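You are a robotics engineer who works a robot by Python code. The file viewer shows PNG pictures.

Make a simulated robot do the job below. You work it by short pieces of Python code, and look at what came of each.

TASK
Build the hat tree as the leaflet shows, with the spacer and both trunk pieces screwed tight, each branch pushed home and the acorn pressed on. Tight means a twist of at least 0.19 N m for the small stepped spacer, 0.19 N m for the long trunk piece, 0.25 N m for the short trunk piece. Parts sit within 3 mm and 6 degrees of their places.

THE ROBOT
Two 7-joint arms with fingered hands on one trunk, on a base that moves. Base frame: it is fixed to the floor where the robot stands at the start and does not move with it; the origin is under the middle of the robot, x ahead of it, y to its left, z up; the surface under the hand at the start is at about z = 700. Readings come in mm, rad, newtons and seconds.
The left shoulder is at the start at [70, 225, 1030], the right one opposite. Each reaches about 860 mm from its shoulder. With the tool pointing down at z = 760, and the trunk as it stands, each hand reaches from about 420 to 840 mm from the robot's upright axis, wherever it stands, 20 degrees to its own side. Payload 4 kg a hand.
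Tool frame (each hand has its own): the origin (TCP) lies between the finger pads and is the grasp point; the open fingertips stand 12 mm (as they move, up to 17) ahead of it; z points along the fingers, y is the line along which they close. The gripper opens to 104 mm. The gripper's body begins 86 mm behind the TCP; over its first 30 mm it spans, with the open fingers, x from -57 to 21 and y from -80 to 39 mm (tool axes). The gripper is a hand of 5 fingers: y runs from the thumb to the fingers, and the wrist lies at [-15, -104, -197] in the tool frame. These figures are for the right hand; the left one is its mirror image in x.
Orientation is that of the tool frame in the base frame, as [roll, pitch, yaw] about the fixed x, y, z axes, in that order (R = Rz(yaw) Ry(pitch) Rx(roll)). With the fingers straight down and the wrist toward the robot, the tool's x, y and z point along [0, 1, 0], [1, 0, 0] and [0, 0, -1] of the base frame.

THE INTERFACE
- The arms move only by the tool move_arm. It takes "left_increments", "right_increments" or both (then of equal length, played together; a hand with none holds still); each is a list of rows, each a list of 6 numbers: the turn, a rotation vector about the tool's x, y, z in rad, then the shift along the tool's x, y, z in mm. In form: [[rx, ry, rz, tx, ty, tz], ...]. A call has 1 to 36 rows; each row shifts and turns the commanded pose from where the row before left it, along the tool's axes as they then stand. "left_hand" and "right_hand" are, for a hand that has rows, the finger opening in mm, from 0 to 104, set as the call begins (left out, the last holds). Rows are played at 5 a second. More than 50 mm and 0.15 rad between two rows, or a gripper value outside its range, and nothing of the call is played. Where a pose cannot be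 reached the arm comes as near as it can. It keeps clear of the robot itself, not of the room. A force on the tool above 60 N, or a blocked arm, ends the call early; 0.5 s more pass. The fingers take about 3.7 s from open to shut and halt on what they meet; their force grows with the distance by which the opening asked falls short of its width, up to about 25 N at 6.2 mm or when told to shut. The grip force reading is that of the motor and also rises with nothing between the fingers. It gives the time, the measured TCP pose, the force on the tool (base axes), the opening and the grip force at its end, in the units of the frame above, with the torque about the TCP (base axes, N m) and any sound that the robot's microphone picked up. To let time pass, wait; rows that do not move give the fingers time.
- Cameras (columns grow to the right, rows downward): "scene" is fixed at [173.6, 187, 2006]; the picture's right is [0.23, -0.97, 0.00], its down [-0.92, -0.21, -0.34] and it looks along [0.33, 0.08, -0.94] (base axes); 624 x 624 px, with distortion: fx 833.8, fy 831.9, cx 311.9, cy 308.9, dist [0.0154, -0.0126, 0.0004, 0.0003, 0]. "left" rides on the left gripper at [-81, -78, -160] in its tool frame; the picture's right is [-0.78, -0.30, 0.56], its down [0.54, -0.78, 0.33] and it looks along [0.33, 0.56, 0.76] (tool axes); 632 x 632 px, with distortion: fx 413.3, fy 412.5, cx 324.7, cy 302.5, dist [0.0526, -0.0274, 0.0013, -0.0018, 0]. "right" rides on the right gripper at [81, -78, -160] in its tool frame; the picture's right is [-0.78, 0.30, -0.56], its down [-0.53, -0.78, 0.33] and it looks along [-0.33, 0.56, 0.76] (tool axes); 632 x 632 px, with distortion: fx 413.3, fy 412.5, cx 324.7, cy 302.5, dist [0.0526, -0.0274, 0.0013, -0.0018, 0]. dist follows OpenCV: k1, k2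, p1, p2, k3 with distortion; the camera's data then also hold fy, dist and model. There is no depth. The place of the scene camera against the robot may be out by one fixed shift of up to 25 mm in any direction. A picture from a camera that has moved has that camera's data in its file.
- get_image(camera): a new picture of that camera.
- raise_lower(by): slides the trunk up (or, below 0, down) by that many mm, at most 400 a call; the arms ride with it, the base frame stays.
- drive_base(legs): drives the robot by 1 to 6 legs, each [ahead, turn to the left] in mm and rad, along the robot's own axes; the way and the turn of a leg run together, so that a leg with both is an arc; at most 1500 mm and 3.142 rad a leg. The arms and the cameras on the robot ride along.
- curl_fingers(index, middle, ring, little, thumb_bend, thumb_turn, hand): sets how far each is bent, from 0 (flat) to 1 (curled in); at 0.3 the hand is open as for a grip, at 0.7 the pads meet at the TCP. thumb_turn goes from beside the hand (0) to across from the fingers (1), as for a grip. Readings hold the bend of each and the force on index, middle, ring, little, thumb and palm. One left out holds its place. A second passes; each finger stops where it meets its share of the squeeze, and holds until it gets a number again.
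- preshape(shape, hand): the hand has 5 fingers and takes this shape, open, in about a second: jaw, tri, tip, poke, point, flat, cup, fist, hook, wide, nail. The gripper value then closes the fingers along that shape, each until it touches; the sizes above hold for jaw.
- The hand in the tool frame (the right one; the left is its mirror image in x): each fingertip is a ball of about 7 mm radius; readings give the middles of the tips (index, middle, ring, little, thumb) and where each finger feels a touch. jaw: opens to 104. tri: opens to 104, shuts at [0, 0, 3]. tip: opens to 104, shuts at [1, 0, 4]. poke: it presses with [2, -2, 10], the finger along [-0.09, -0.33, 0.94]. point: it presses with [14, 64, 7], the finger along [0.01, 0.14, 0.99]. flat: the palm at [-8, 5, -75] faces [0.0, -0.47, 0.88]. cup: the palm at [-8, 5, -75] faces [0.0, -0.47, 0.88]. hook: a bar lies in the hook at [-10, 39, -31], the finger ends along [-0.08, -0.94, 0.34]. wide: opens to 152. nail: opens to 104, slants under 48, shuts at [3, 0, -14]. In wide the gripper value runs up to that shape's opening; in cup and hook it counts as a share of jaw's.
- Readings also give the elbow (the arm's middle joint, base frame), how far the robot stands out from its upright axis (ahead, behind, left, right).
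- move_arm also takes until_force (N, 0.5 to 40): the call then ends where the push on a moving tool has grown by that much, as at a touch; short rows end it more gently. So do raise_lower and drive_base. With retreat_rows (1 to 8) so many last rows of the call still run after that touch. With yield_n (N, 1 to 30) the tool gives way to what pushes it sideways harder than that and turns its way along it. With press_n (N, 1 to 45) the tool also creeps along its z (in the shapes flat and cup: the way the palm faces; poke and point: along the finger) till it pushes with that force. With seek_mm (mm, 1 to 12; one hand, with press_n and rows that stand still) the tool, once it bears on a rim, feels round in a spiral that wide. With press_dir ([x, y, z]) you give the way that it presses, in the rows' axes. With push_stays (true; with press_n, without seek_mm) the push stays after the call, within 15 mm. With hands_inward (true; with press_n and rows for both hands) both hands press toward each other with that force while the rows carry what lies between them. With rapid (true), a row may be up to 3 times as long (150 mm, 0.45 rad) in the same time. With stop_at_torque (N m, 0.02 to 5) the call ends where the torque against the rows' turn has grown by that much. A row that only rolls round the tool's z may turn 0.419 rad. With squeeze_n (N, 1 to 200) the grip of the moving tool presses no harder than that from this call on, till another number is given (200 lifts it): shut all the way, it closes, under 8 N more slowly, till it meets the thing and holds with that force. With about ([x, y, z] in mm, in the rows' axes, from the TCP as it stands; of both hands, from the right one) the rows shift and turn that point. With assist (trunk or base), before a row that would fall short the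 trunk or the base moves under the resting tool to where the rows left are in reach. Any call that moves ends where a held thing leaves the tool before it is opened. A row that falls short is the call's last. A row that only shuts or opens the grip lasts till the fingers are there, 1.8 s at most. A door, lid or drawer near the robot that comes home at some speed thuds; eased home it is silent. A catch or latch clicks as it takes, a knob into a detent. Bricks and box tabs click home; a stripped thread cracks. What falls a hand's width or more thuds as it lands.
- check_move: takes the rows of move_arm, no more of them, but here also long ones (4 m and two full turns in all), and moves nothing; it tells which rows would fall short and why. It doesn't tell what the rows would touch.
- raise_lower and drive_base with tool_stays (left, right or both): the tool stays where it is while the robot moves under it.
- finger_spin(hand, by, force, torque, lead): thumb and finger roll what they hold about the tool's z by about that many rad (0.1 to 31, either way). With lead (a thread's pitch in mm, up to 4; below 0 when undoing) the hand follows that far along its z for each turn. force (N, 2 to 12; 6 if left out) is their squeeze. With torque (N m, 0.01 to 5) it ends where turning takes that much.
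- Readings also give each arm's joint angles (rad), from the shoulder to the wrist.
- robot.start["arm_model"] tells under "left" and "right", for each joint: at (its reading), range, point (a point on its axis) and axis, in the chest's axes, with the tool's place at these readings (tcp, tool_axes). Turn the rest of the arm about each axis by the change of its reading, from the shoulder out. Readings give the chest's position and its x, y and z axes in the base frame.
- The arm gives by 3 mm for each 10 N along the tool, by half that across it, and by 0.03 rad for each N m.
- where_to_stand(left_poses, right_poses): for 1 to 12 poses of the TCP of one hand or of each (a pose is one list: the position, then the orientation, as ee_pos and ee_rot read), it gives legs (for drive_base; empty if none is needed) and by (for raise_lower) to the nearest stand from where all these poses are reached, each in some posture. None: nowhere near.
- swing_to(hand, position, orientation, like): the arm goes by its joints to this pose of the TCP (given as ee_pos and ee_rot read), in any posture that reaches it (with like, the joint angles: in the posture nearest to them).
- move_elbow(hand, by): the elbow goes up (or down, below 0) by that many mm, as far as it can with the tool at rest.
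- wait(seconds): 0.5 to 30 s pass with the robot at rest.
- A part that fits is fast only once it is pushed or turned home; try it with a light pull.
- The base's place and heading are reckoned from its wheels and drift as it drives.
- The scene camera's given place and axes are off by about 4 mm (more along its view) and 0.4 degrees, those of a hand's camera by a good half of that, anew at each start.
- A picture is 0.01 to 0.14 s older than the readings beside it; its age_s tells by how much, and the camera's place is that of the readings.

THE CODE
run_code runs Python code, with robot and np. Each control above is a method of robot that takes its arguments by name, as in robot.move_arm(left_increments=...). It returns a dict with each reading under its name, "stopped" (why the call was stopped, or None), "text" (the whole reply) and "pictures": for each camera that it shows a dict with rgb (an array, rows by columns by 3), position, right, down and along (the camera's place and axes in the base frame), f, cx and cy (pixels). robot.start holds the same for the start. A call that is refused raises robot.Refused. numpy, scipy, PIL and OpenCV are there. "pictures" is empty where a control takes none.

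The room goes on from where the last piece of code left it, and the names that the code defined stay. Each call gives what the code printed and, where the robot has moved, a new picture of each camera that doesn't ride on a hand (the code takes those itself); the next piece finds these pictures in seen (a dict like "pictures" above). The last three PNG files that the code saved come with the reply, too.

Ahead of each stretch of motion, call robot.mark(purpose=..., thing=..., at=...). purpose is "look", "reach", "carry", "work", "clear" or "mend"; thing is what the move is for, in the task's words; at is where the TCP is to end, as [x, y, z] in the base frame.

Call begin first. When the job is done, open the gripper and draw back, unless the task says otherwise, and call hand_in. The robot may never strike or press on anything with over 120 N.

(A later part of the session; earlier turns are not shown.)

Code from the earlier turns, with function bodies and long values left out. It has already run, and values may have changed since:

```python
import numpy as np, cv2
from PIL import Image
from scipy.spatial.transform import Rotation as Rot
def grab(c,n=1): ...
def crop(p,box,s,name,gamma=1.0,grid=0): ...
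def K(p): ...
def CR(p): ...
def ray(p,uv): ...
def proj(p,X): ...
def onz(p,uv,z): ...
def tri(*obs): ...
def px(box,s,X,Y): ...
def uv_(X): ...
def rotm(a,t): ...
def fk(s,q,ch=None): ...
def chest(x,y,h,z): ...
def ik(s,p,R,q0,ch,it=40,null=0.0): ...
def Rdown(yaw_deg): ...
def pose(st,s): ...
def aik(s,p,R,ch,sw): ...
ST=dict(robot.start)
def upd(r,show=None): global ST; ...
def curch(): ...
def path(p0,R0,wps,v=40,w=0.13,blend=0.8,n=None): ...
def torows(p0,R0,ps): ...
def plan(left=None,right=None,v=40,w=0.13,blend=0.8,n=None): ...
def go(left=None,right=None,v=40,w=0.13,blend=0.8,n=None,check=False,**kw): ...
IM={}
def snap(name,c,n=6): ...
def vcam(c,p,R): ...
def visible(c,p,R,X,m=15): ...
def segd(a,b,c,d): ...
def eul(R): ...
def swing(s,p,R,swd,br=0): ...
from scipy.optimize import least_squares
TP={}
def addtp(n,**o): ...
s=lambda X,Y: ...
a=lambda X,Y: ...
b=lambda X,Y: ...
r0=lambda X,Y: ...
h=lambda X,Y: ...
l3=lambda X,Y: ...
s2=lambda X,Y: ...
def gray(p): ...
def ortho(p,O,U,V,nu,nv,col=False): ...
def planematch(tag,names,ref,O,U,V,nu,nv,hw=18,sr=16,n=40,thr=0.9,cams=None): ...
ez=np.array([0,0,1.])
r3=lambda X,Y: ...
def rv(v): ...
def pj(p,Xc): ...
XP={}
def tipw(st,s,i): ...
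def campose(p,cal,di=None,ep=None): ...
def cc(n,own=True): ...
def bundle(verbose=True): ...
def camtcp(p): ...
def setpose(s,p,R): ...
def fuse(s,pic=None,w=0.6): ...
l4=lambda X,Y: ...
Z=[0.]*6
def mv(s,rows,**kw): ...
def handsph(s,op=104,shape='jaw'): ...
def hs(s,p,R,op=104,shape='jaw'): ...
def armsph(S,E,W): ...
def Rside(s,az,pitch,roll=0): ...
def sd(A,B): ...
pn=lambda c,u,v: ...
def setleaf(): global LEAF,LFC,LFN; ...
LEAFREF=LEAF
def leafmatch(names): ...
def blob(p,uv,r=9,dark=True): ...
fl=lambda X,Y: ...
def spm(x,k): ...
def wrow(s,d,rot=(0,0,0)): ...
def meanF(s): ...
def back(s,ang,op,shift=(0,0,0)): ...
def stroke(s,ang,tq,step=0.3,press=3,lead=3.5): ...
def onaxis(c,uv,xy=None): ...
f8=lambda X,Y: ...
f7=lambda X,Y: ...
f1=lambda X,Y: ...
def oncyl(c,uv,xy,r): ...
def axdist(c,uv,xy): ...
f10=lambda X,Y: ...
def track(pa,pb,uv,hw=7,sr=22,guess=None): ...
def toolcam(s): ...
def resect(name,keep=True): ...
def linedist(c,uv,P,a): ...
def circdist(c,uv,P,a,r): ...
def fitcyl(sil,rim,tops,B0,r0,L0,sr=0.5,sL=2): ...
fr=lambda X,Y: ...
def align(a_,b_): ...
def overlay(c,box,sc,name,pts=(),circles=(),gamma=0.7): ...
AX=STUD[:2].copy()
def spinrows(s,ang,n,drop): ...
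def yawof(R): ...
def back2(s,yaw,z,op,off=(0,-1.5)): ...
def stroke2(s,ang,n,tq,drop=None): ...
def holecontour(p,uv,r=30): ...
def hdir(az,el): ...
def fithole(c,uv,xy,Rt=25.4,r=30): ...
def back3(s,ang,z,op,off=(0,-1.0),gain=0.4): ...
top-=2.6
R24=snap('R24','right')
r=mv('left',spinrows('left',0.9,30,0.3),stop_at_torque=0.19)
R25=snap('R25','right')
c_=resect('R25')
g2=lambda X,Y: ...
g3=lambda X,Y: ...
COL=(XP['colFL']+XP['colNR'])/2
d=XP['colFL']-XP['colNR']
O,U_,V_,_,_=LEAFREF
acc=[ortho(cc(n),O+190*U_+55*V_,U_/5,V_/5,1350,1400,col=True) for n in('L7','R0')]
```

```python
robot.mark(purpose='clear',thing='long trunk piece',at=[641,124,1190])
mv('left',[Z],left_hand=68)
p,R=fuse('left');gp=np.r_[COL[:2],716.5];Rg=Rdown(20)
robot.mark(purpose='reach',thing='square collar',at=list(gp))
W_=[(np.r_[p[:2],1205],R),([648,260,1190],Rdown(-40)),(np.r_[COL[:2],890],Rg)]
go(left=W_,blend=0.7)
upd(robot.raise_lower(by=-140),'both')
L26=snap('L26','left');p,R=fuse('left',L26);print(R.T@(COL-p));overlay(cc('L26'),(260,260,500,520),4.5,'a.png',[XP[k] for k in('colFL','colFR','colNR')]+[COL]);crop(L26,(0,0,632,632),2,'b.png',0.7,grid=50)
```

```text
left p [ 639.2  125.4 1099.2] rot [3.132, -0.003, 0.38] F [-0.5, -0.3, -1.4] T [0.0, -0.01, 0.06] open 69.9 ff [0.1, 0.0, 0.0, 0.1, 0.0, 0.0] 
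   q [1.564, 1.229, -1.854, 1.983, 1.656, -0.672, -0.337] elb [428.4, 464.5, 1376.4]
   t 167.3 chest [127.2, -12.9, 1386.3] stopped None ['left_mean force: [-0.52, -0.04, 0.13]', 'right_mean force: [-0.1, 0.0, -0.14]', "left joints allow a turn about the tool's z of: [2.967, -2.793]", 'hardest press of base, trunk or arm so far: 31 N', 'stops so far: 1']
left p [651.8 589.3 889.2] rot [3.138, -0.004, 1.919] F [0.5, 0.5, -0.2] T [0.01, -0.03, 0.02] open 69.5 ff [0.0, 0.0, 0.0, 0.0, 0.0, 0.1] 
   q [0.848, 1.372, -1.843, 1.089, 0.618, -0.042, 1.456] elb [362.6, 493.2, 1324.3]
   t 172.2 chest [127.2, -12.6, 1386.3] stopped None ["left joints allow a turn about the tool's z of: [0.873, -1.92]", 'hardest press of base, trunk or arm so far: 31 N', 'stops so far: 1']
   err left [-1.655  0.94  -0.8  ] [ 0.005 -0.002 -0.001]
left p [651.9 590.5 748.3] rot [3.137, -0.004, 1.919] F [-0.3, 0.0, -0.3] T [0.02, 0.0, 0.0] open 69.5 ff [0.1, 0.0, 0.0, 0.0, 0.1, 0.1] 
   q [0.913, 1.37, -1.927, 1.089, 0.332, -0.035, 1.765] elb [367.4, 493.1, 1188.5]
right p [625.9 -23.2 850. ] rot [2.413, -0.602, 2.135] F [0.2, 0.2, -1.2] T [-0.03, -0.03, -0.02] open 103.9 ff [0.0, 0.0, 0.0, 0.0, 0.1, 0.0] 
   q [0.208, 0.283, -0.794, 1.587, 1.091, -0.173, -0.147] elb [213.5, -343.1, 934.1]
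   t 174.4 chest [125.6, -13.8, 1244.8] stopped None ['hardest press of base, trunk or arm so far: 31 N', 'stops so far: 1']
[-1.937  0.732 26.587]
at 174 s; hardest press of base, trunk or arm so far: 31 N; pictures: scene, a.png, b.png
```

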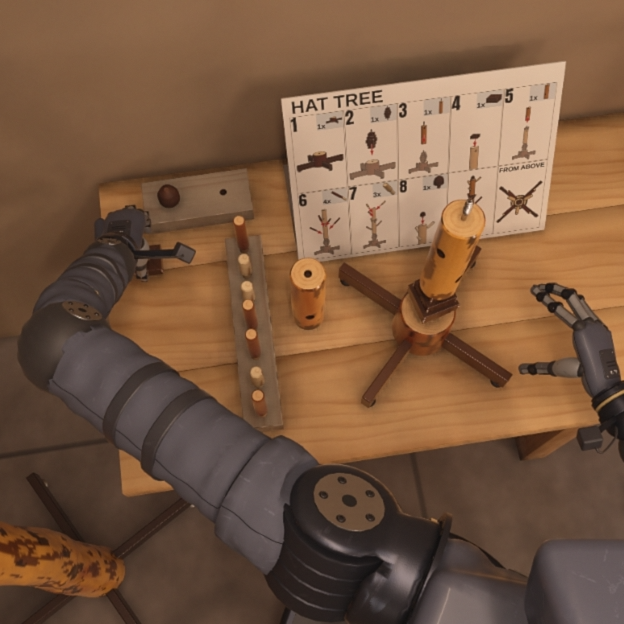

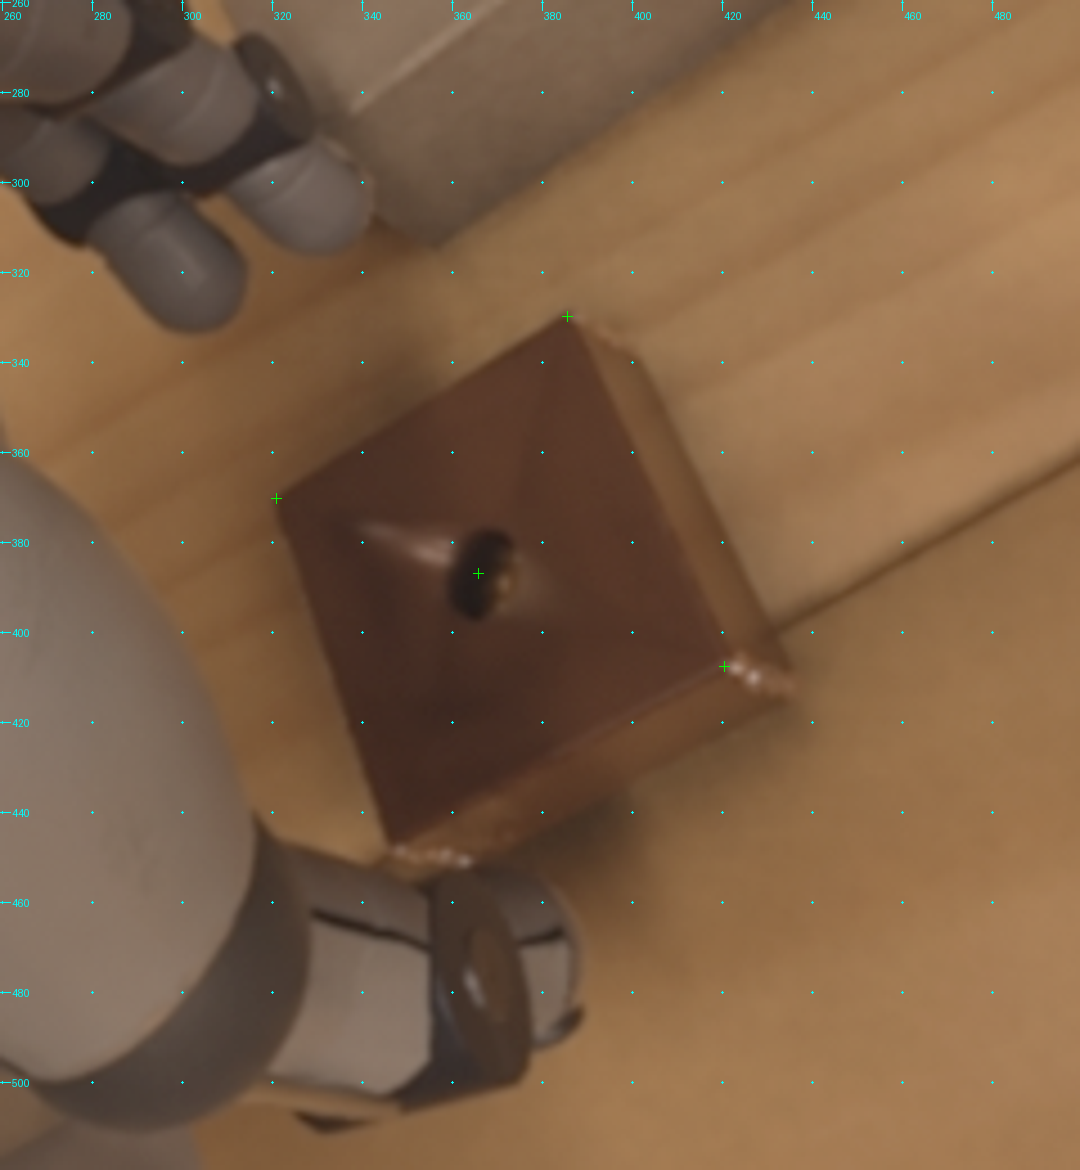

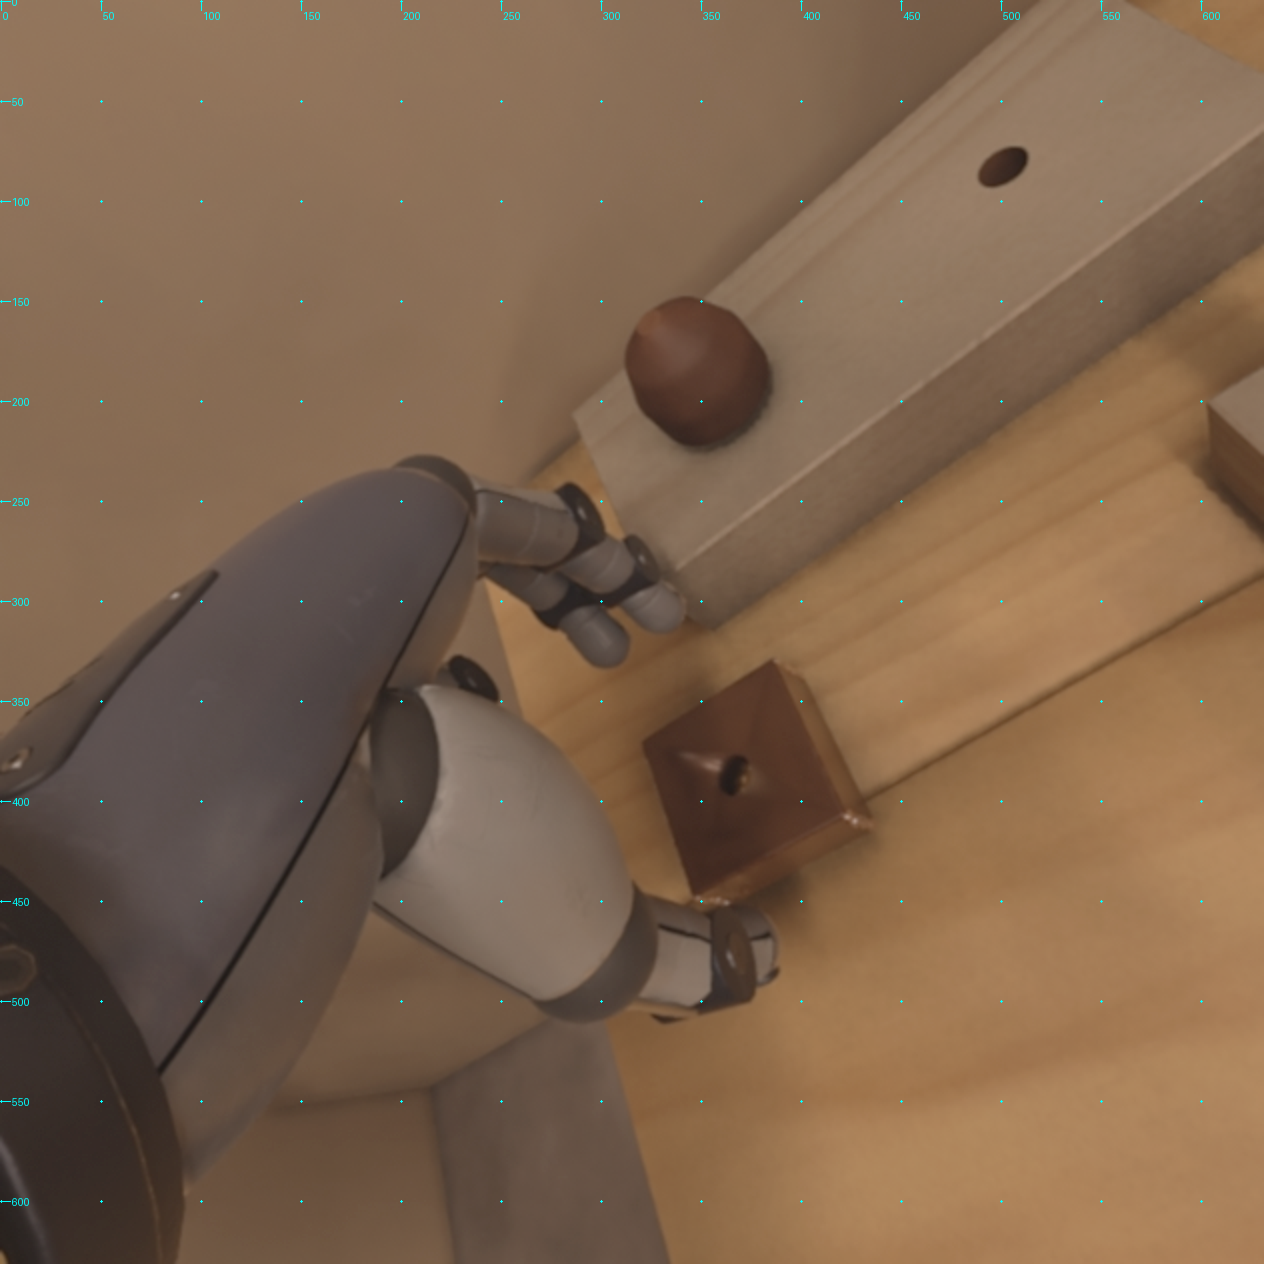

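```python
upd(robot.raise_lower(by=float(716.5-p[2]),until_force=5),'left')
p,R=fuse('left');o=R.T@(COL-p);print(o)
mv('left',[[0,0,0,o[0],o[1]+0.8,0],Z,Z,Z,Z,Z,Z],left_hand=0,squeeze_n=12)
L27=snap('L27','left')
robot.mark(purpose='carry',thing='square collar',at=[643,123,1125])
upd(robot.raise_lower(by=225),'both')
L28=snap('L28','left');p,R=fuse('left',L28);R28=snap('R28','right')
Image.fromarray(np.hstack([np.array(crop(x,(240,260,460,500),3.5,'a.png',0.6,grid=20)) for x in(L27,L28)])).save('a.png');crop(R28,(0,0,632,632),2,'b.png',0.7,grid=50)
```

```text
left p [651.3 590.2 716.1] rot [3.137, -0.004, 1.919] F [0.9, -0.2, 0.6] T [-0.01, -0.01, -0.02] open 69.5 ff [0.0, 0.0, 0.0, 0.0, 0.0, 0.0] 
   q [0.922, 1.367, -1.944, 1.086, 0.175, -0.031, 1.927] elb [369.1, 492.4, 1153.7]
   t 177.0 chest [126.9, -12.7, 1213.3] stopped None ['hardest press of base, trunk or arm so far: 31 N', 'stops so far: 1']
[-2.544  2.008 -6.199]
left p [655.  588.  715.8] rot [3.137, -0.004, 1.919] F [0.6, 0.3, 0.8] T [0.02, -0.03, 0.01] open 40.0 ff [5.6, 5.8, 0.0, 0.1, 11.5, 0.0] 
   q [0.944, 1.358, -1.97, 1.08, 0.185, -0.033, 1.925] elb [370.8, 491.9, 1155.8]
   t 178.9 chest [127.0, -12.7, 1213.3] stopped None ['left_mean force: [0.16, 0.17, 0.19]', 'left_touch: [[-8.4, 21.3, 3.9], [8.7, 21.3, 3.6], -, -, [-0.3, -25.7, 2.7]]', 'right_mean force: [-0.08, 0.11, -0.14]', "left joints allow a turn about the tool's z of: [0.873, -1.92]", 'hardest press of base, trunk or arm so far: 31 N', 'stops so far: 1']
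left p [654.5 588.5 940. ] rot [3.137, -0.004, 1.919] F [0.1, 0.1, -1.3] T [-0.01, -0.02, 0.05] open 39.1 ff [5.8, 5.8, 0.1, 0.0, 11.6, 0.0] 
   q [0.949, 1.354, -1.981, 1.077, 0.065, -0.033, 2.051] elb [373.7, 491.6, 1379.4]
right p [ 625.4  -24.6 1041.1] rot [2.415, -0.6, 2.132] F [-0.2, -1.1, -0.5] T [0.02, 0.01, -0.01] open 103.9 ff [0.0, 0.0, 0.1, 0.1, 0.1, 0.0] 
   q [0.206, 0.284, -0.796, 1.581, 1.121, -0.168, -0.176] elb [213.5, -343.1, 1129.7]
   t 182.2 chest [128.2, -12.8, 1438.8] stopped None ['left_touch: [[-8.9, 20.7, 3.6], [8.7, 21.1, 3.9], -, -, [0.2, -25.0, 2.5]]', 'hardest press of base, trunk or arm so far: 31 N', 'stops so far: 1']
at 182 s; hardest press of base, trunk or arm so far: 31 N; pictures: scene, a.png, b.png
```

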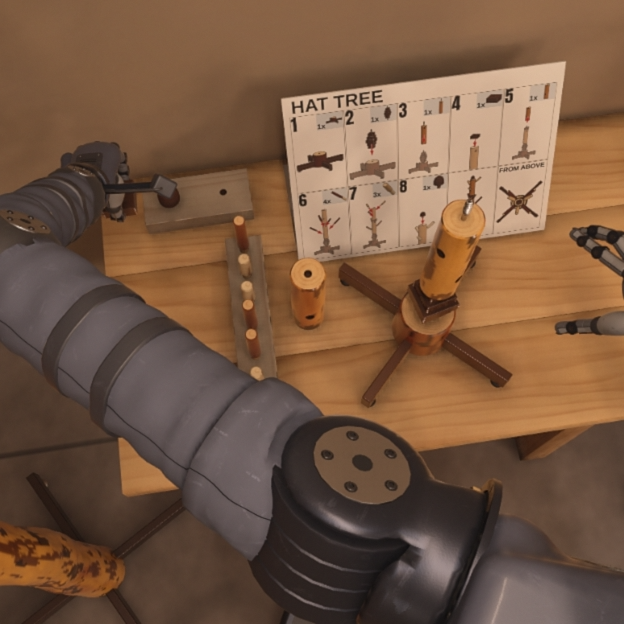

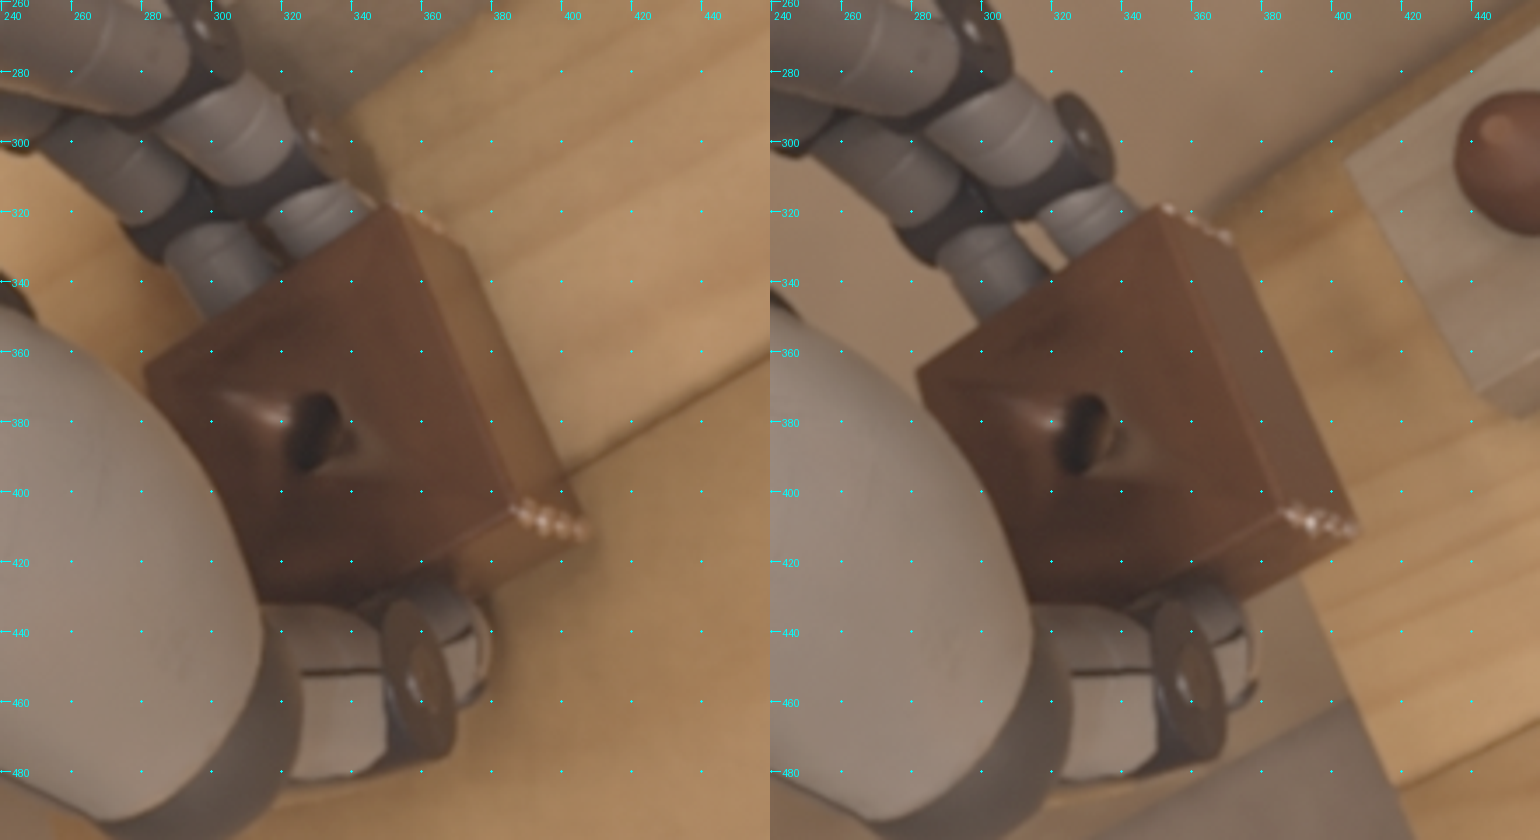

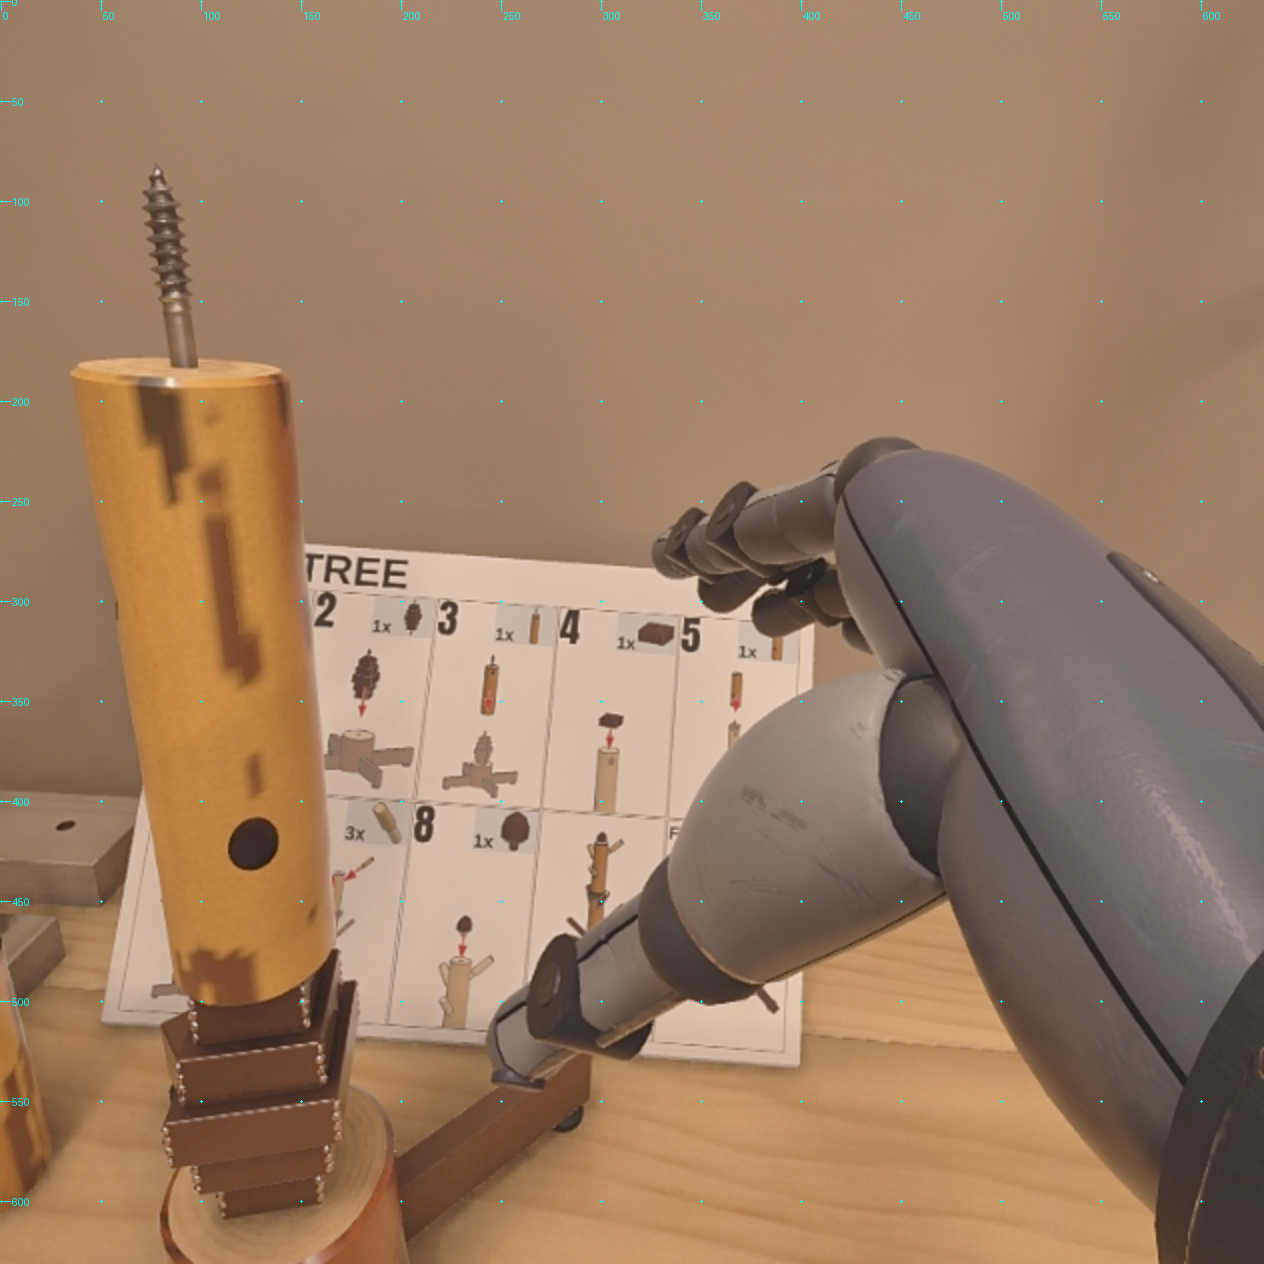

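```python
cr=resect('R28');S28=snap('S28','scene');crop(S28,(430,180,500,250),10,'c.png',0.7,grid=10)
TIP2=onaxis(cr,h(156.5,164),AX);TOP1=onaxis(cr,h(184.5,367),AX);print(TIP2,TOP1)
fc=lambda X,Y:px((240,260),3.5,X-770,Y);tc=toolcam('left')
C3=[onz(tc,fc(*u),-6.0) for u in((915,370),(1158,203),(1281,508))];CT=(C3[0]+C3[2])/2;print(C3,CT)
Rg=Rdown(10);tp=TIP2+[0,0,20.3+15]-Rg@CT;pr,Rr=pose(ST,'right')
go(left=[([648,330,1200],Rdown(14)),(tp+[0,0,25],Rg),(tp,Rg)],right=[(pr+[0,0,90],Rr)],blend=0.6)
L29=snap('L29','left');p,R=fuse('left',L29);R29=snap('R29','right');print(p+R@CT-TIP2)
crop(L29,(240,260,520,520),4,'a.png',0.6,grid=20);crop(R29,(0,100,240,400),4,'b.png',0.7,grid=20)
```

```text
lf {'R28': 20}
R28 20 [-1.2 -0.3  0.6  0.7  0.1  0.2]
[ 642.866  123.485 1160.641] [ 642.817  123.524 1110.988]
[array([23.875, 19.737, -6.   ]), array([-20.675,  21.009,  -6.   ]), array([-20.486, -23.705,  -6.   ])] [ 1.694 -1.984 -6.   ]
left p [ 646.4  122.1 1194. ] rot [-3.14, 0.003, 1.752] F [-0.2, 0.2, -1.0] T [0.02, 0.01, 0.02] open 38.1 ff [5.4, 6.3, 0.1, 0.0, 11.8, 0.0] 
   q [1.611, 1.016, -1.796, 2.25, 0.819, -1.471, 1.712] elb [483.2, 420.7, 1441.0]
right p [ 624.8  -24.  1130.2] rot [2.412, -0.599, 2.132] F [0.6, 1.0, 0.0] T [0.0, 0.01, -0.05] open 103.9 ff [0.0, 0.0, 0.0, 0.1, 0.1, 0.1] 
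   q [0.161, 0.206, -0.621, 1.84, 0.719, -0.476, 0.173] elb [207.2, -316.8, 1120.0]
   t 186.3 chest [127.7, -12.9, 1439.3] stopped None ['left_touch: [[-8.8, 21.4, 3.7], [7.5, 20.6, 3.6], -, -, [-0.6, -24.6, 3.4]]', "left joints allow a turn about the tool's z of: [4.363, -1.396]", "right joints allow a turn about the tool's z of: [0.349, -0.349]", 'hardest press of base, trunk or arm so far: 31 N', 'stops so far: 1']
   err left [ 1.285 -0.06   4.059] [-0.003  0.001  0.007]
   err right [-0.6  0.6 -0.9] [ 0.    -0.003 -0.002]
[ 0.85   0.111 38.625]
at 186 s; hardest press of base, trunk or arm so far: 31 N; pictures: scene, c.png, a.png, b.png
```

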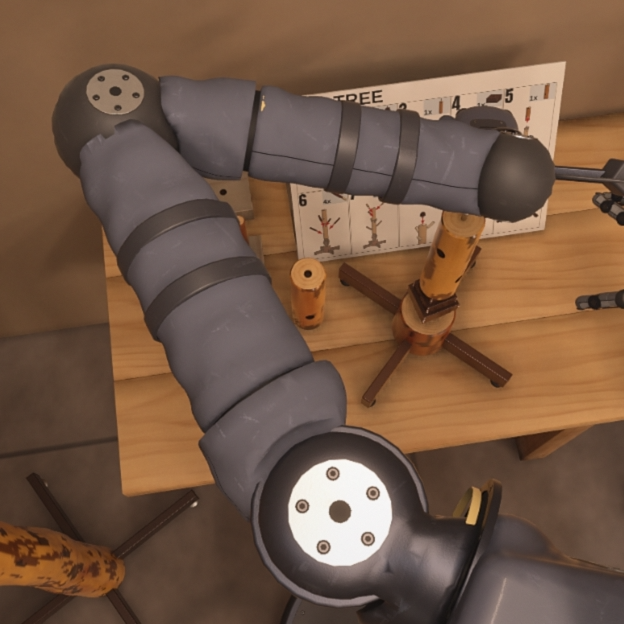

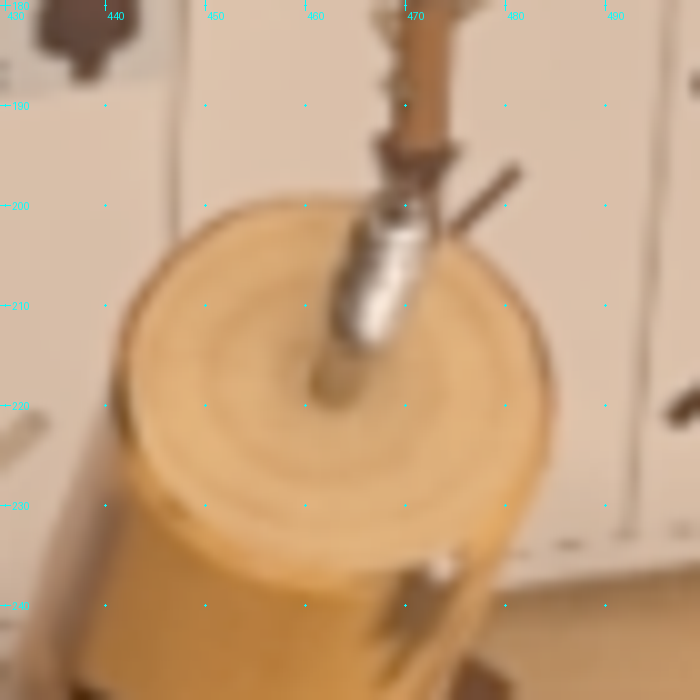

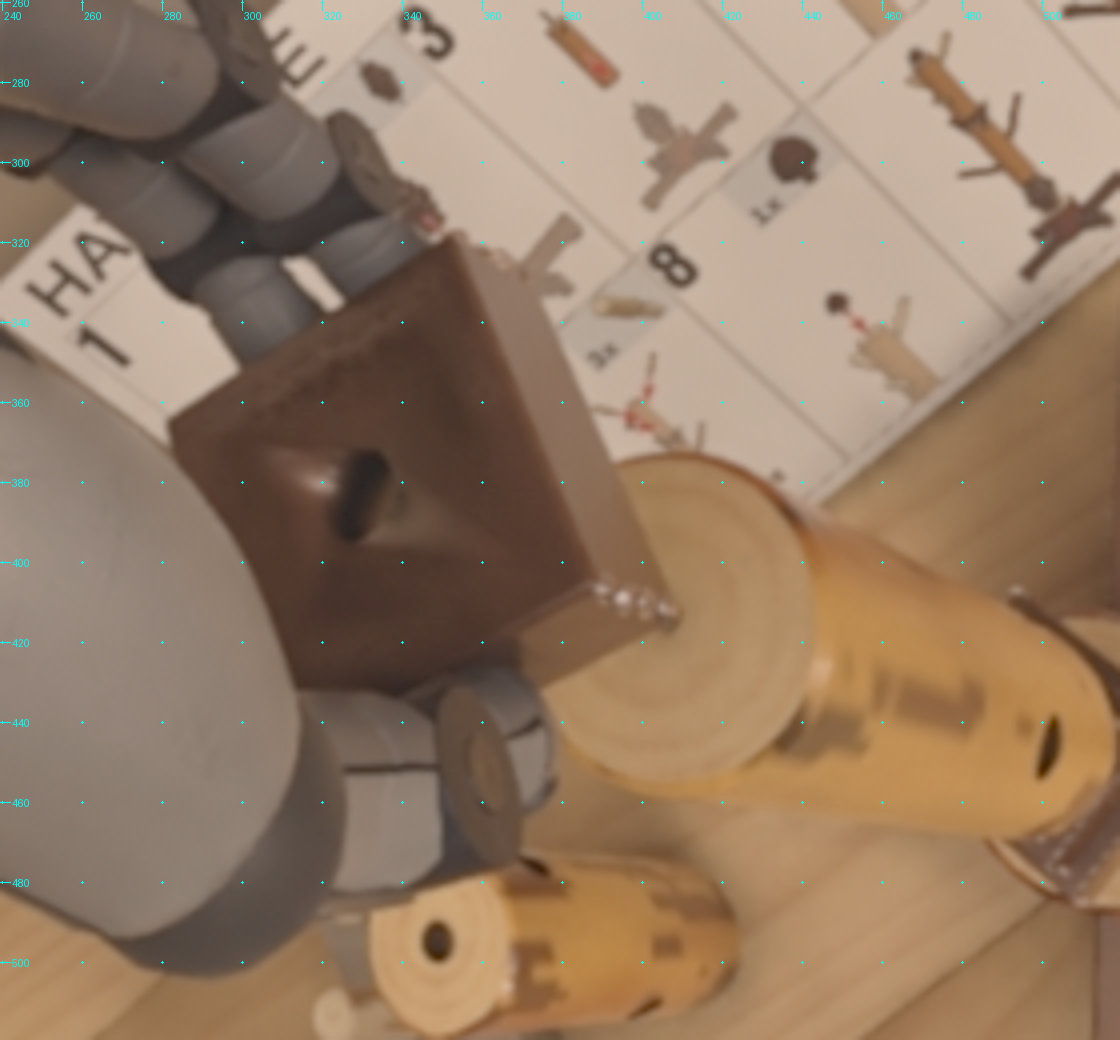

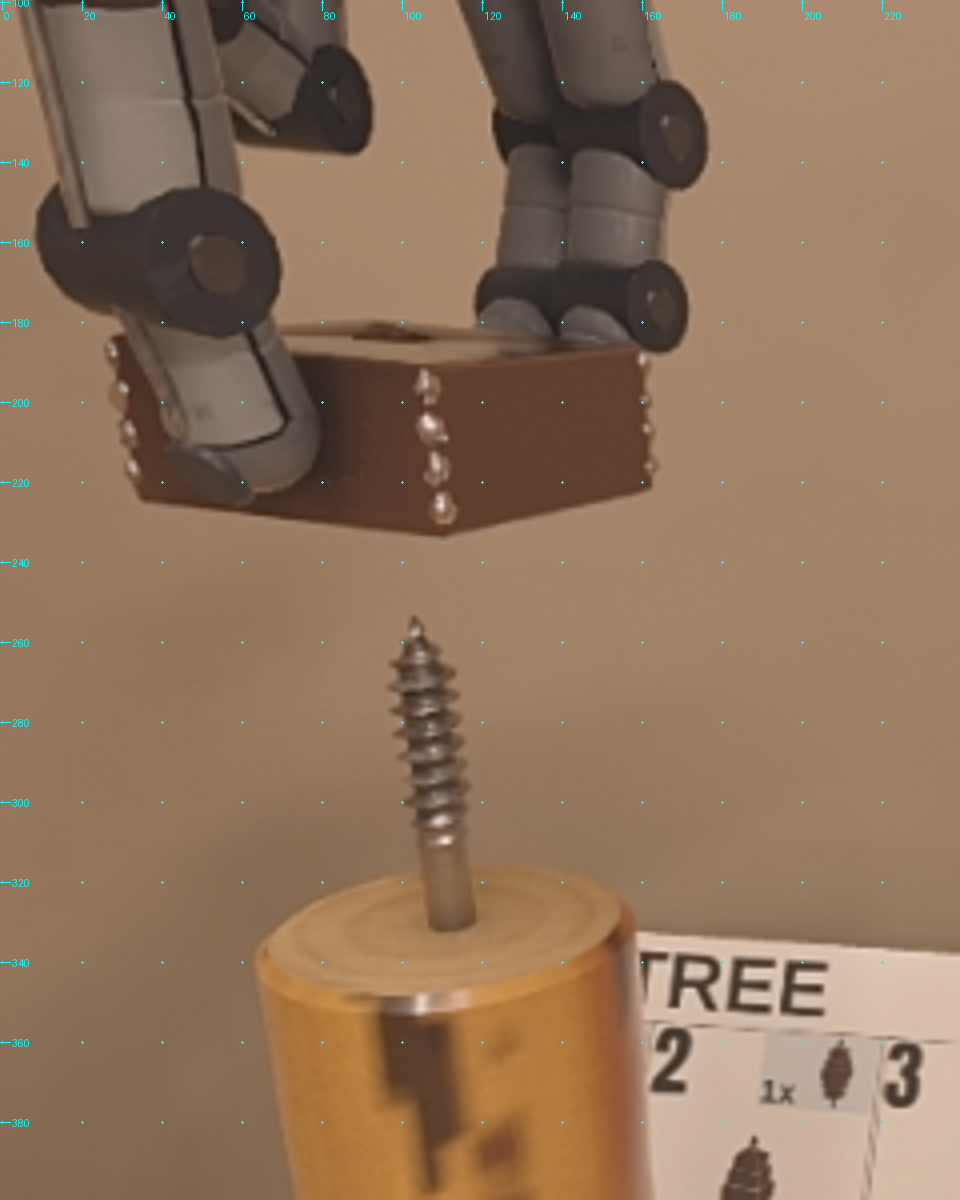

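```python
cl=resect('L29');cr=resect('R29');fl=lambda X,Y:px((240,260),4,X,Y);fr=lambda X,Y:px((0,100),4,X,Y)
print('tip',tri((cr,fr(415,616)),(cc('R28'),h(156.5,164))),onaxis(cr,fr(415,616),AX),'top',tri((cr,fr(451,926)),(cc('S28'),px((430,180),10,335,386))),onaxis(cr,fr(451,926),AX))
obs=[(cl,(1,1,0),fl(167,424)),(cl,(1,-1,0),fl(452,232)),(cl,(-1,-1,0),fl(589,586)),(cl,(-1,-1,1),fl(682,616)),(cr,(-1,1,0),fr(107,337)),(cr,(-1,1,1),fr(139,499)),(cr,(-1,-1,0),fr(427,365)),(cr,(-1,-1,1),fr(445,537)),(cr,(1,-1,0),fr(647,345)),(cr,(1,-1,1),fr(655,487))]
sol=least_squares(lambda x:np.concatenate([proj(c_,x[:3]+rv(x[3:6])@np.array([k[0]*x[6]/2,k[1]*x[6]/2,(1-k[2])*x[7]]))-u for c_,k,u in obs]),[643,123,1178,0,0,.17,44.7,20.3]);x=sol.x;print(x,np.abs(sol.fun).max())
CB=R.T@(x[:3]-p)
overlay(cl,(340,340,520,520),5,'a.png',[],[(TOP1-[0,0,2],ez,25.5)])
Rg=align(rv(x[3:6])[:,2],ez)@R
go(left=[(TIP2+[0,0,2]-Rg@CB,Rg)],v=10)
p,R=fuse('left');R30=snap('R30','right');print(p+R@CB-TIP2);overlay(resect('R30'),(0,100,240,400),4,'b.png',[TIP2+[0,0,(p+R@CB-TIP2)[2]]+rv([0,0,x[5]])@np.array([i*x[6]/2,j*x[6]/2,0]) for i,j in((-1,1),(-1,-1),(1,-1))])
```

```text
lf {'L29': 32}
L29 32 [ 0.1 -0.7  0.3 -1.7 -1.  -1.1]
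lf {'R29': 20}
R29 20 [ 0.  -0.2  0.3 -0.4 -1.3  0.1]
tip (array([ 643.025,  123.881, 1160.671]), [0.1, 0.1]) [ 642.674  123.64  1160.772] top (array([ 641.976,  123.448, 1110.976]), [0.0, 0.0]) [ 642.34   123.907 1110.717]
[ 643.14   121.125 1178.878   -0.019    0.018    0.184   45.19    20.974] 1.4596637195174935
left p [ 646.5  124.  1175.6] rot [3.132, -0.013, 1.754] F [-0.5, -1.0, -0.7] T [-0.02, -0.03, 0.0] open 39.4 ff [5.4, 6.5, 0.0, 0.1, 12.0, 0.1] 
   q [1.573, 1.007, -1.817, 2.243, 0.759, -1.468, 1.731] elb [483.2, 419.2, 1434.9]
   t 187.4 chest [128.1, -13.2, 1439.2] stopped None ['left_touch: [[-8.6, 20.5, 4.3], [8.4, 20.4, 2.8], -, -, [0.0, -25.3, 3.2]]', "left joints allow a turn about the tool's z of: [4.363, -1.396]", 'hardest press of base, trunk or arm so far: 31 N', 'stops so far: 1']
   err left [ 1.032 -0.324 -1.498] [-0.002  0.008  0.002]
[ 2.012 -0.822  1.411]
lf {'R30': 20}
R30 20 [-0.  -0.3  0.3 -0.7 -1.2  0. ]
at 187 s; hardest press of base, trunk or arm so far: 31 N; pictures: scene, a.png, b.png
```

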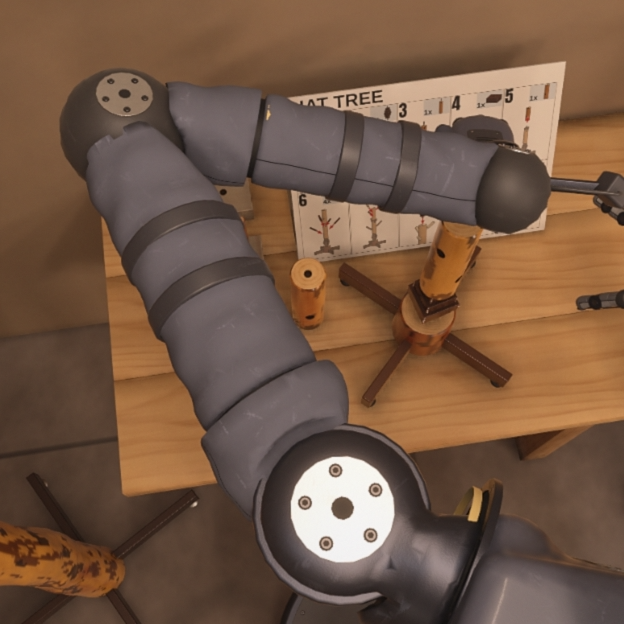

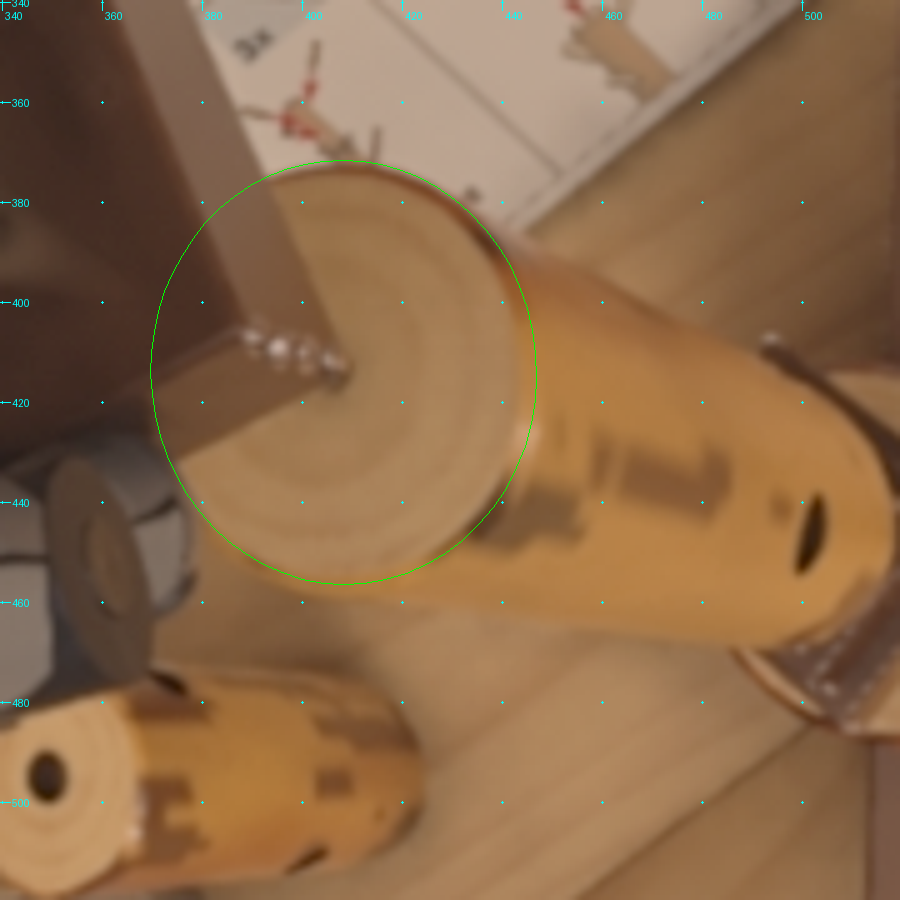

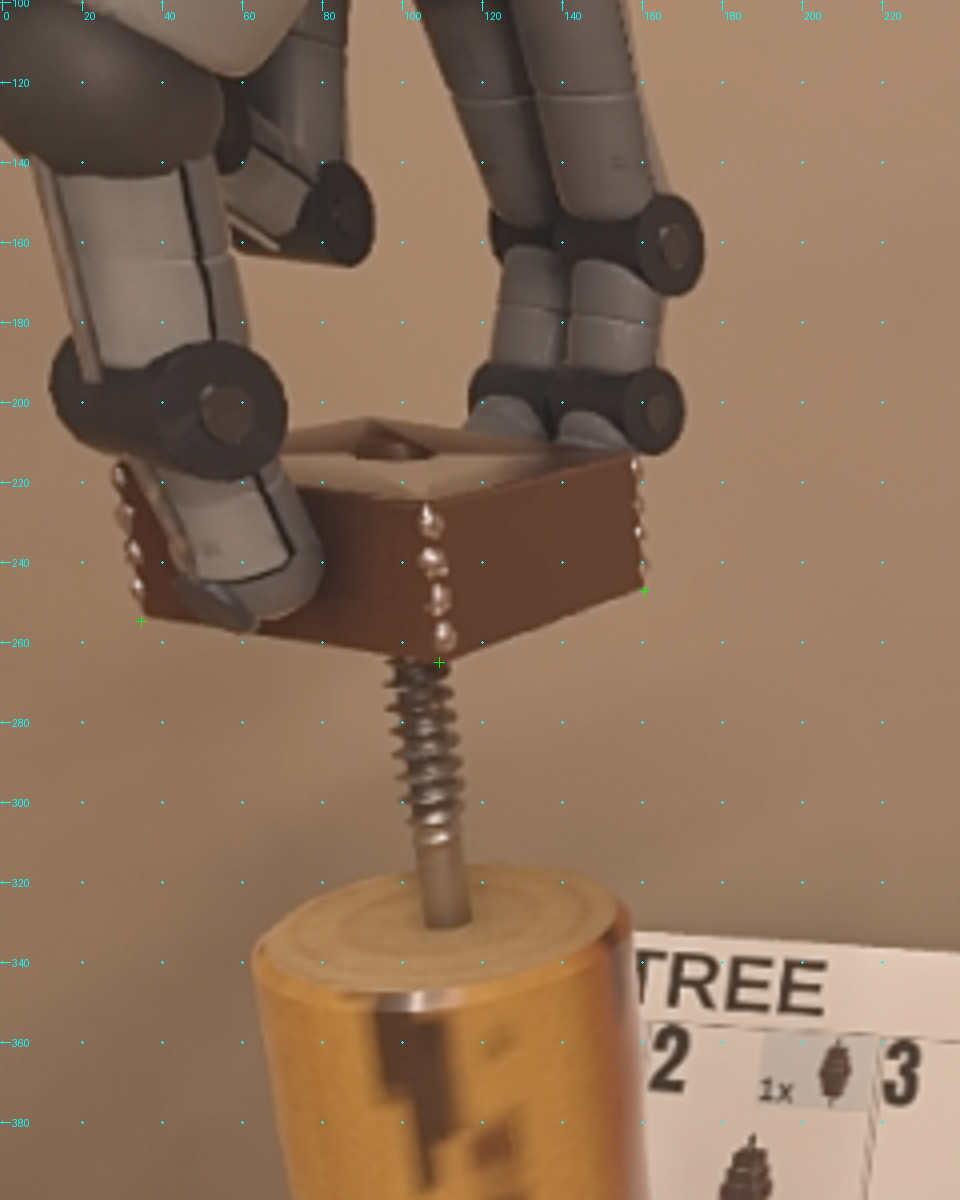

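```python
mv('left',[wrow('left',[-0.8,0.4,-2])]+[wrow('left',[0,0,-4])]*11+[wrow('left',[0,0,-2])]*5,until_force=5)
p,R=fuse('left');R31=snap('R31','right');print(p+R@CB-TOP1);crop(R31,(0,150,240,420),4,'b.png',0.7,grid=20)
```

```text
left p [ 645.6  125.2 1126.5] rot [3.126, -0.012, 1.749] F [-1.1, -1.6, -0.4] T [-0.02, 0.0, 0.02] open 39.5 ff [5.4, 6.3, 0.1, 0.0, 12.1, 0.0] 
   q [1.475, 0.983, -1.885, 2.197, 0.618, -1.405, 1.801] elb [487.9, 411.0, 1414.1]
   t 191.4 chest [128.3, -14.2, 1438.8] stopped stopped in row 17 (left hand): the force on the tool changed by as much as was asked; the commanded pose now lies on the row's line, as far along as the tool got ['left_touch: [[-8.9, 20.1, 4.2], [9.1, 20.3, 2.8], -, -, [-0.4, -26.0, 2.7]]', "left joints allow a turn about the tool's z of: [1.047, -1.396]", 'hardest press of base, trunk or arm so far: 31 N', 'stops so far: 1', "stopped in row 17 (left hand): the force on the tool changed by as much as was asked; the commanded pose now lies on the row's line, as far along as the tool got"]
[ 0.345  0.145 -0.423]
at 191 s; hardest press of base, trunk or arm so far: 31 N; pictures: scene, b.png
```

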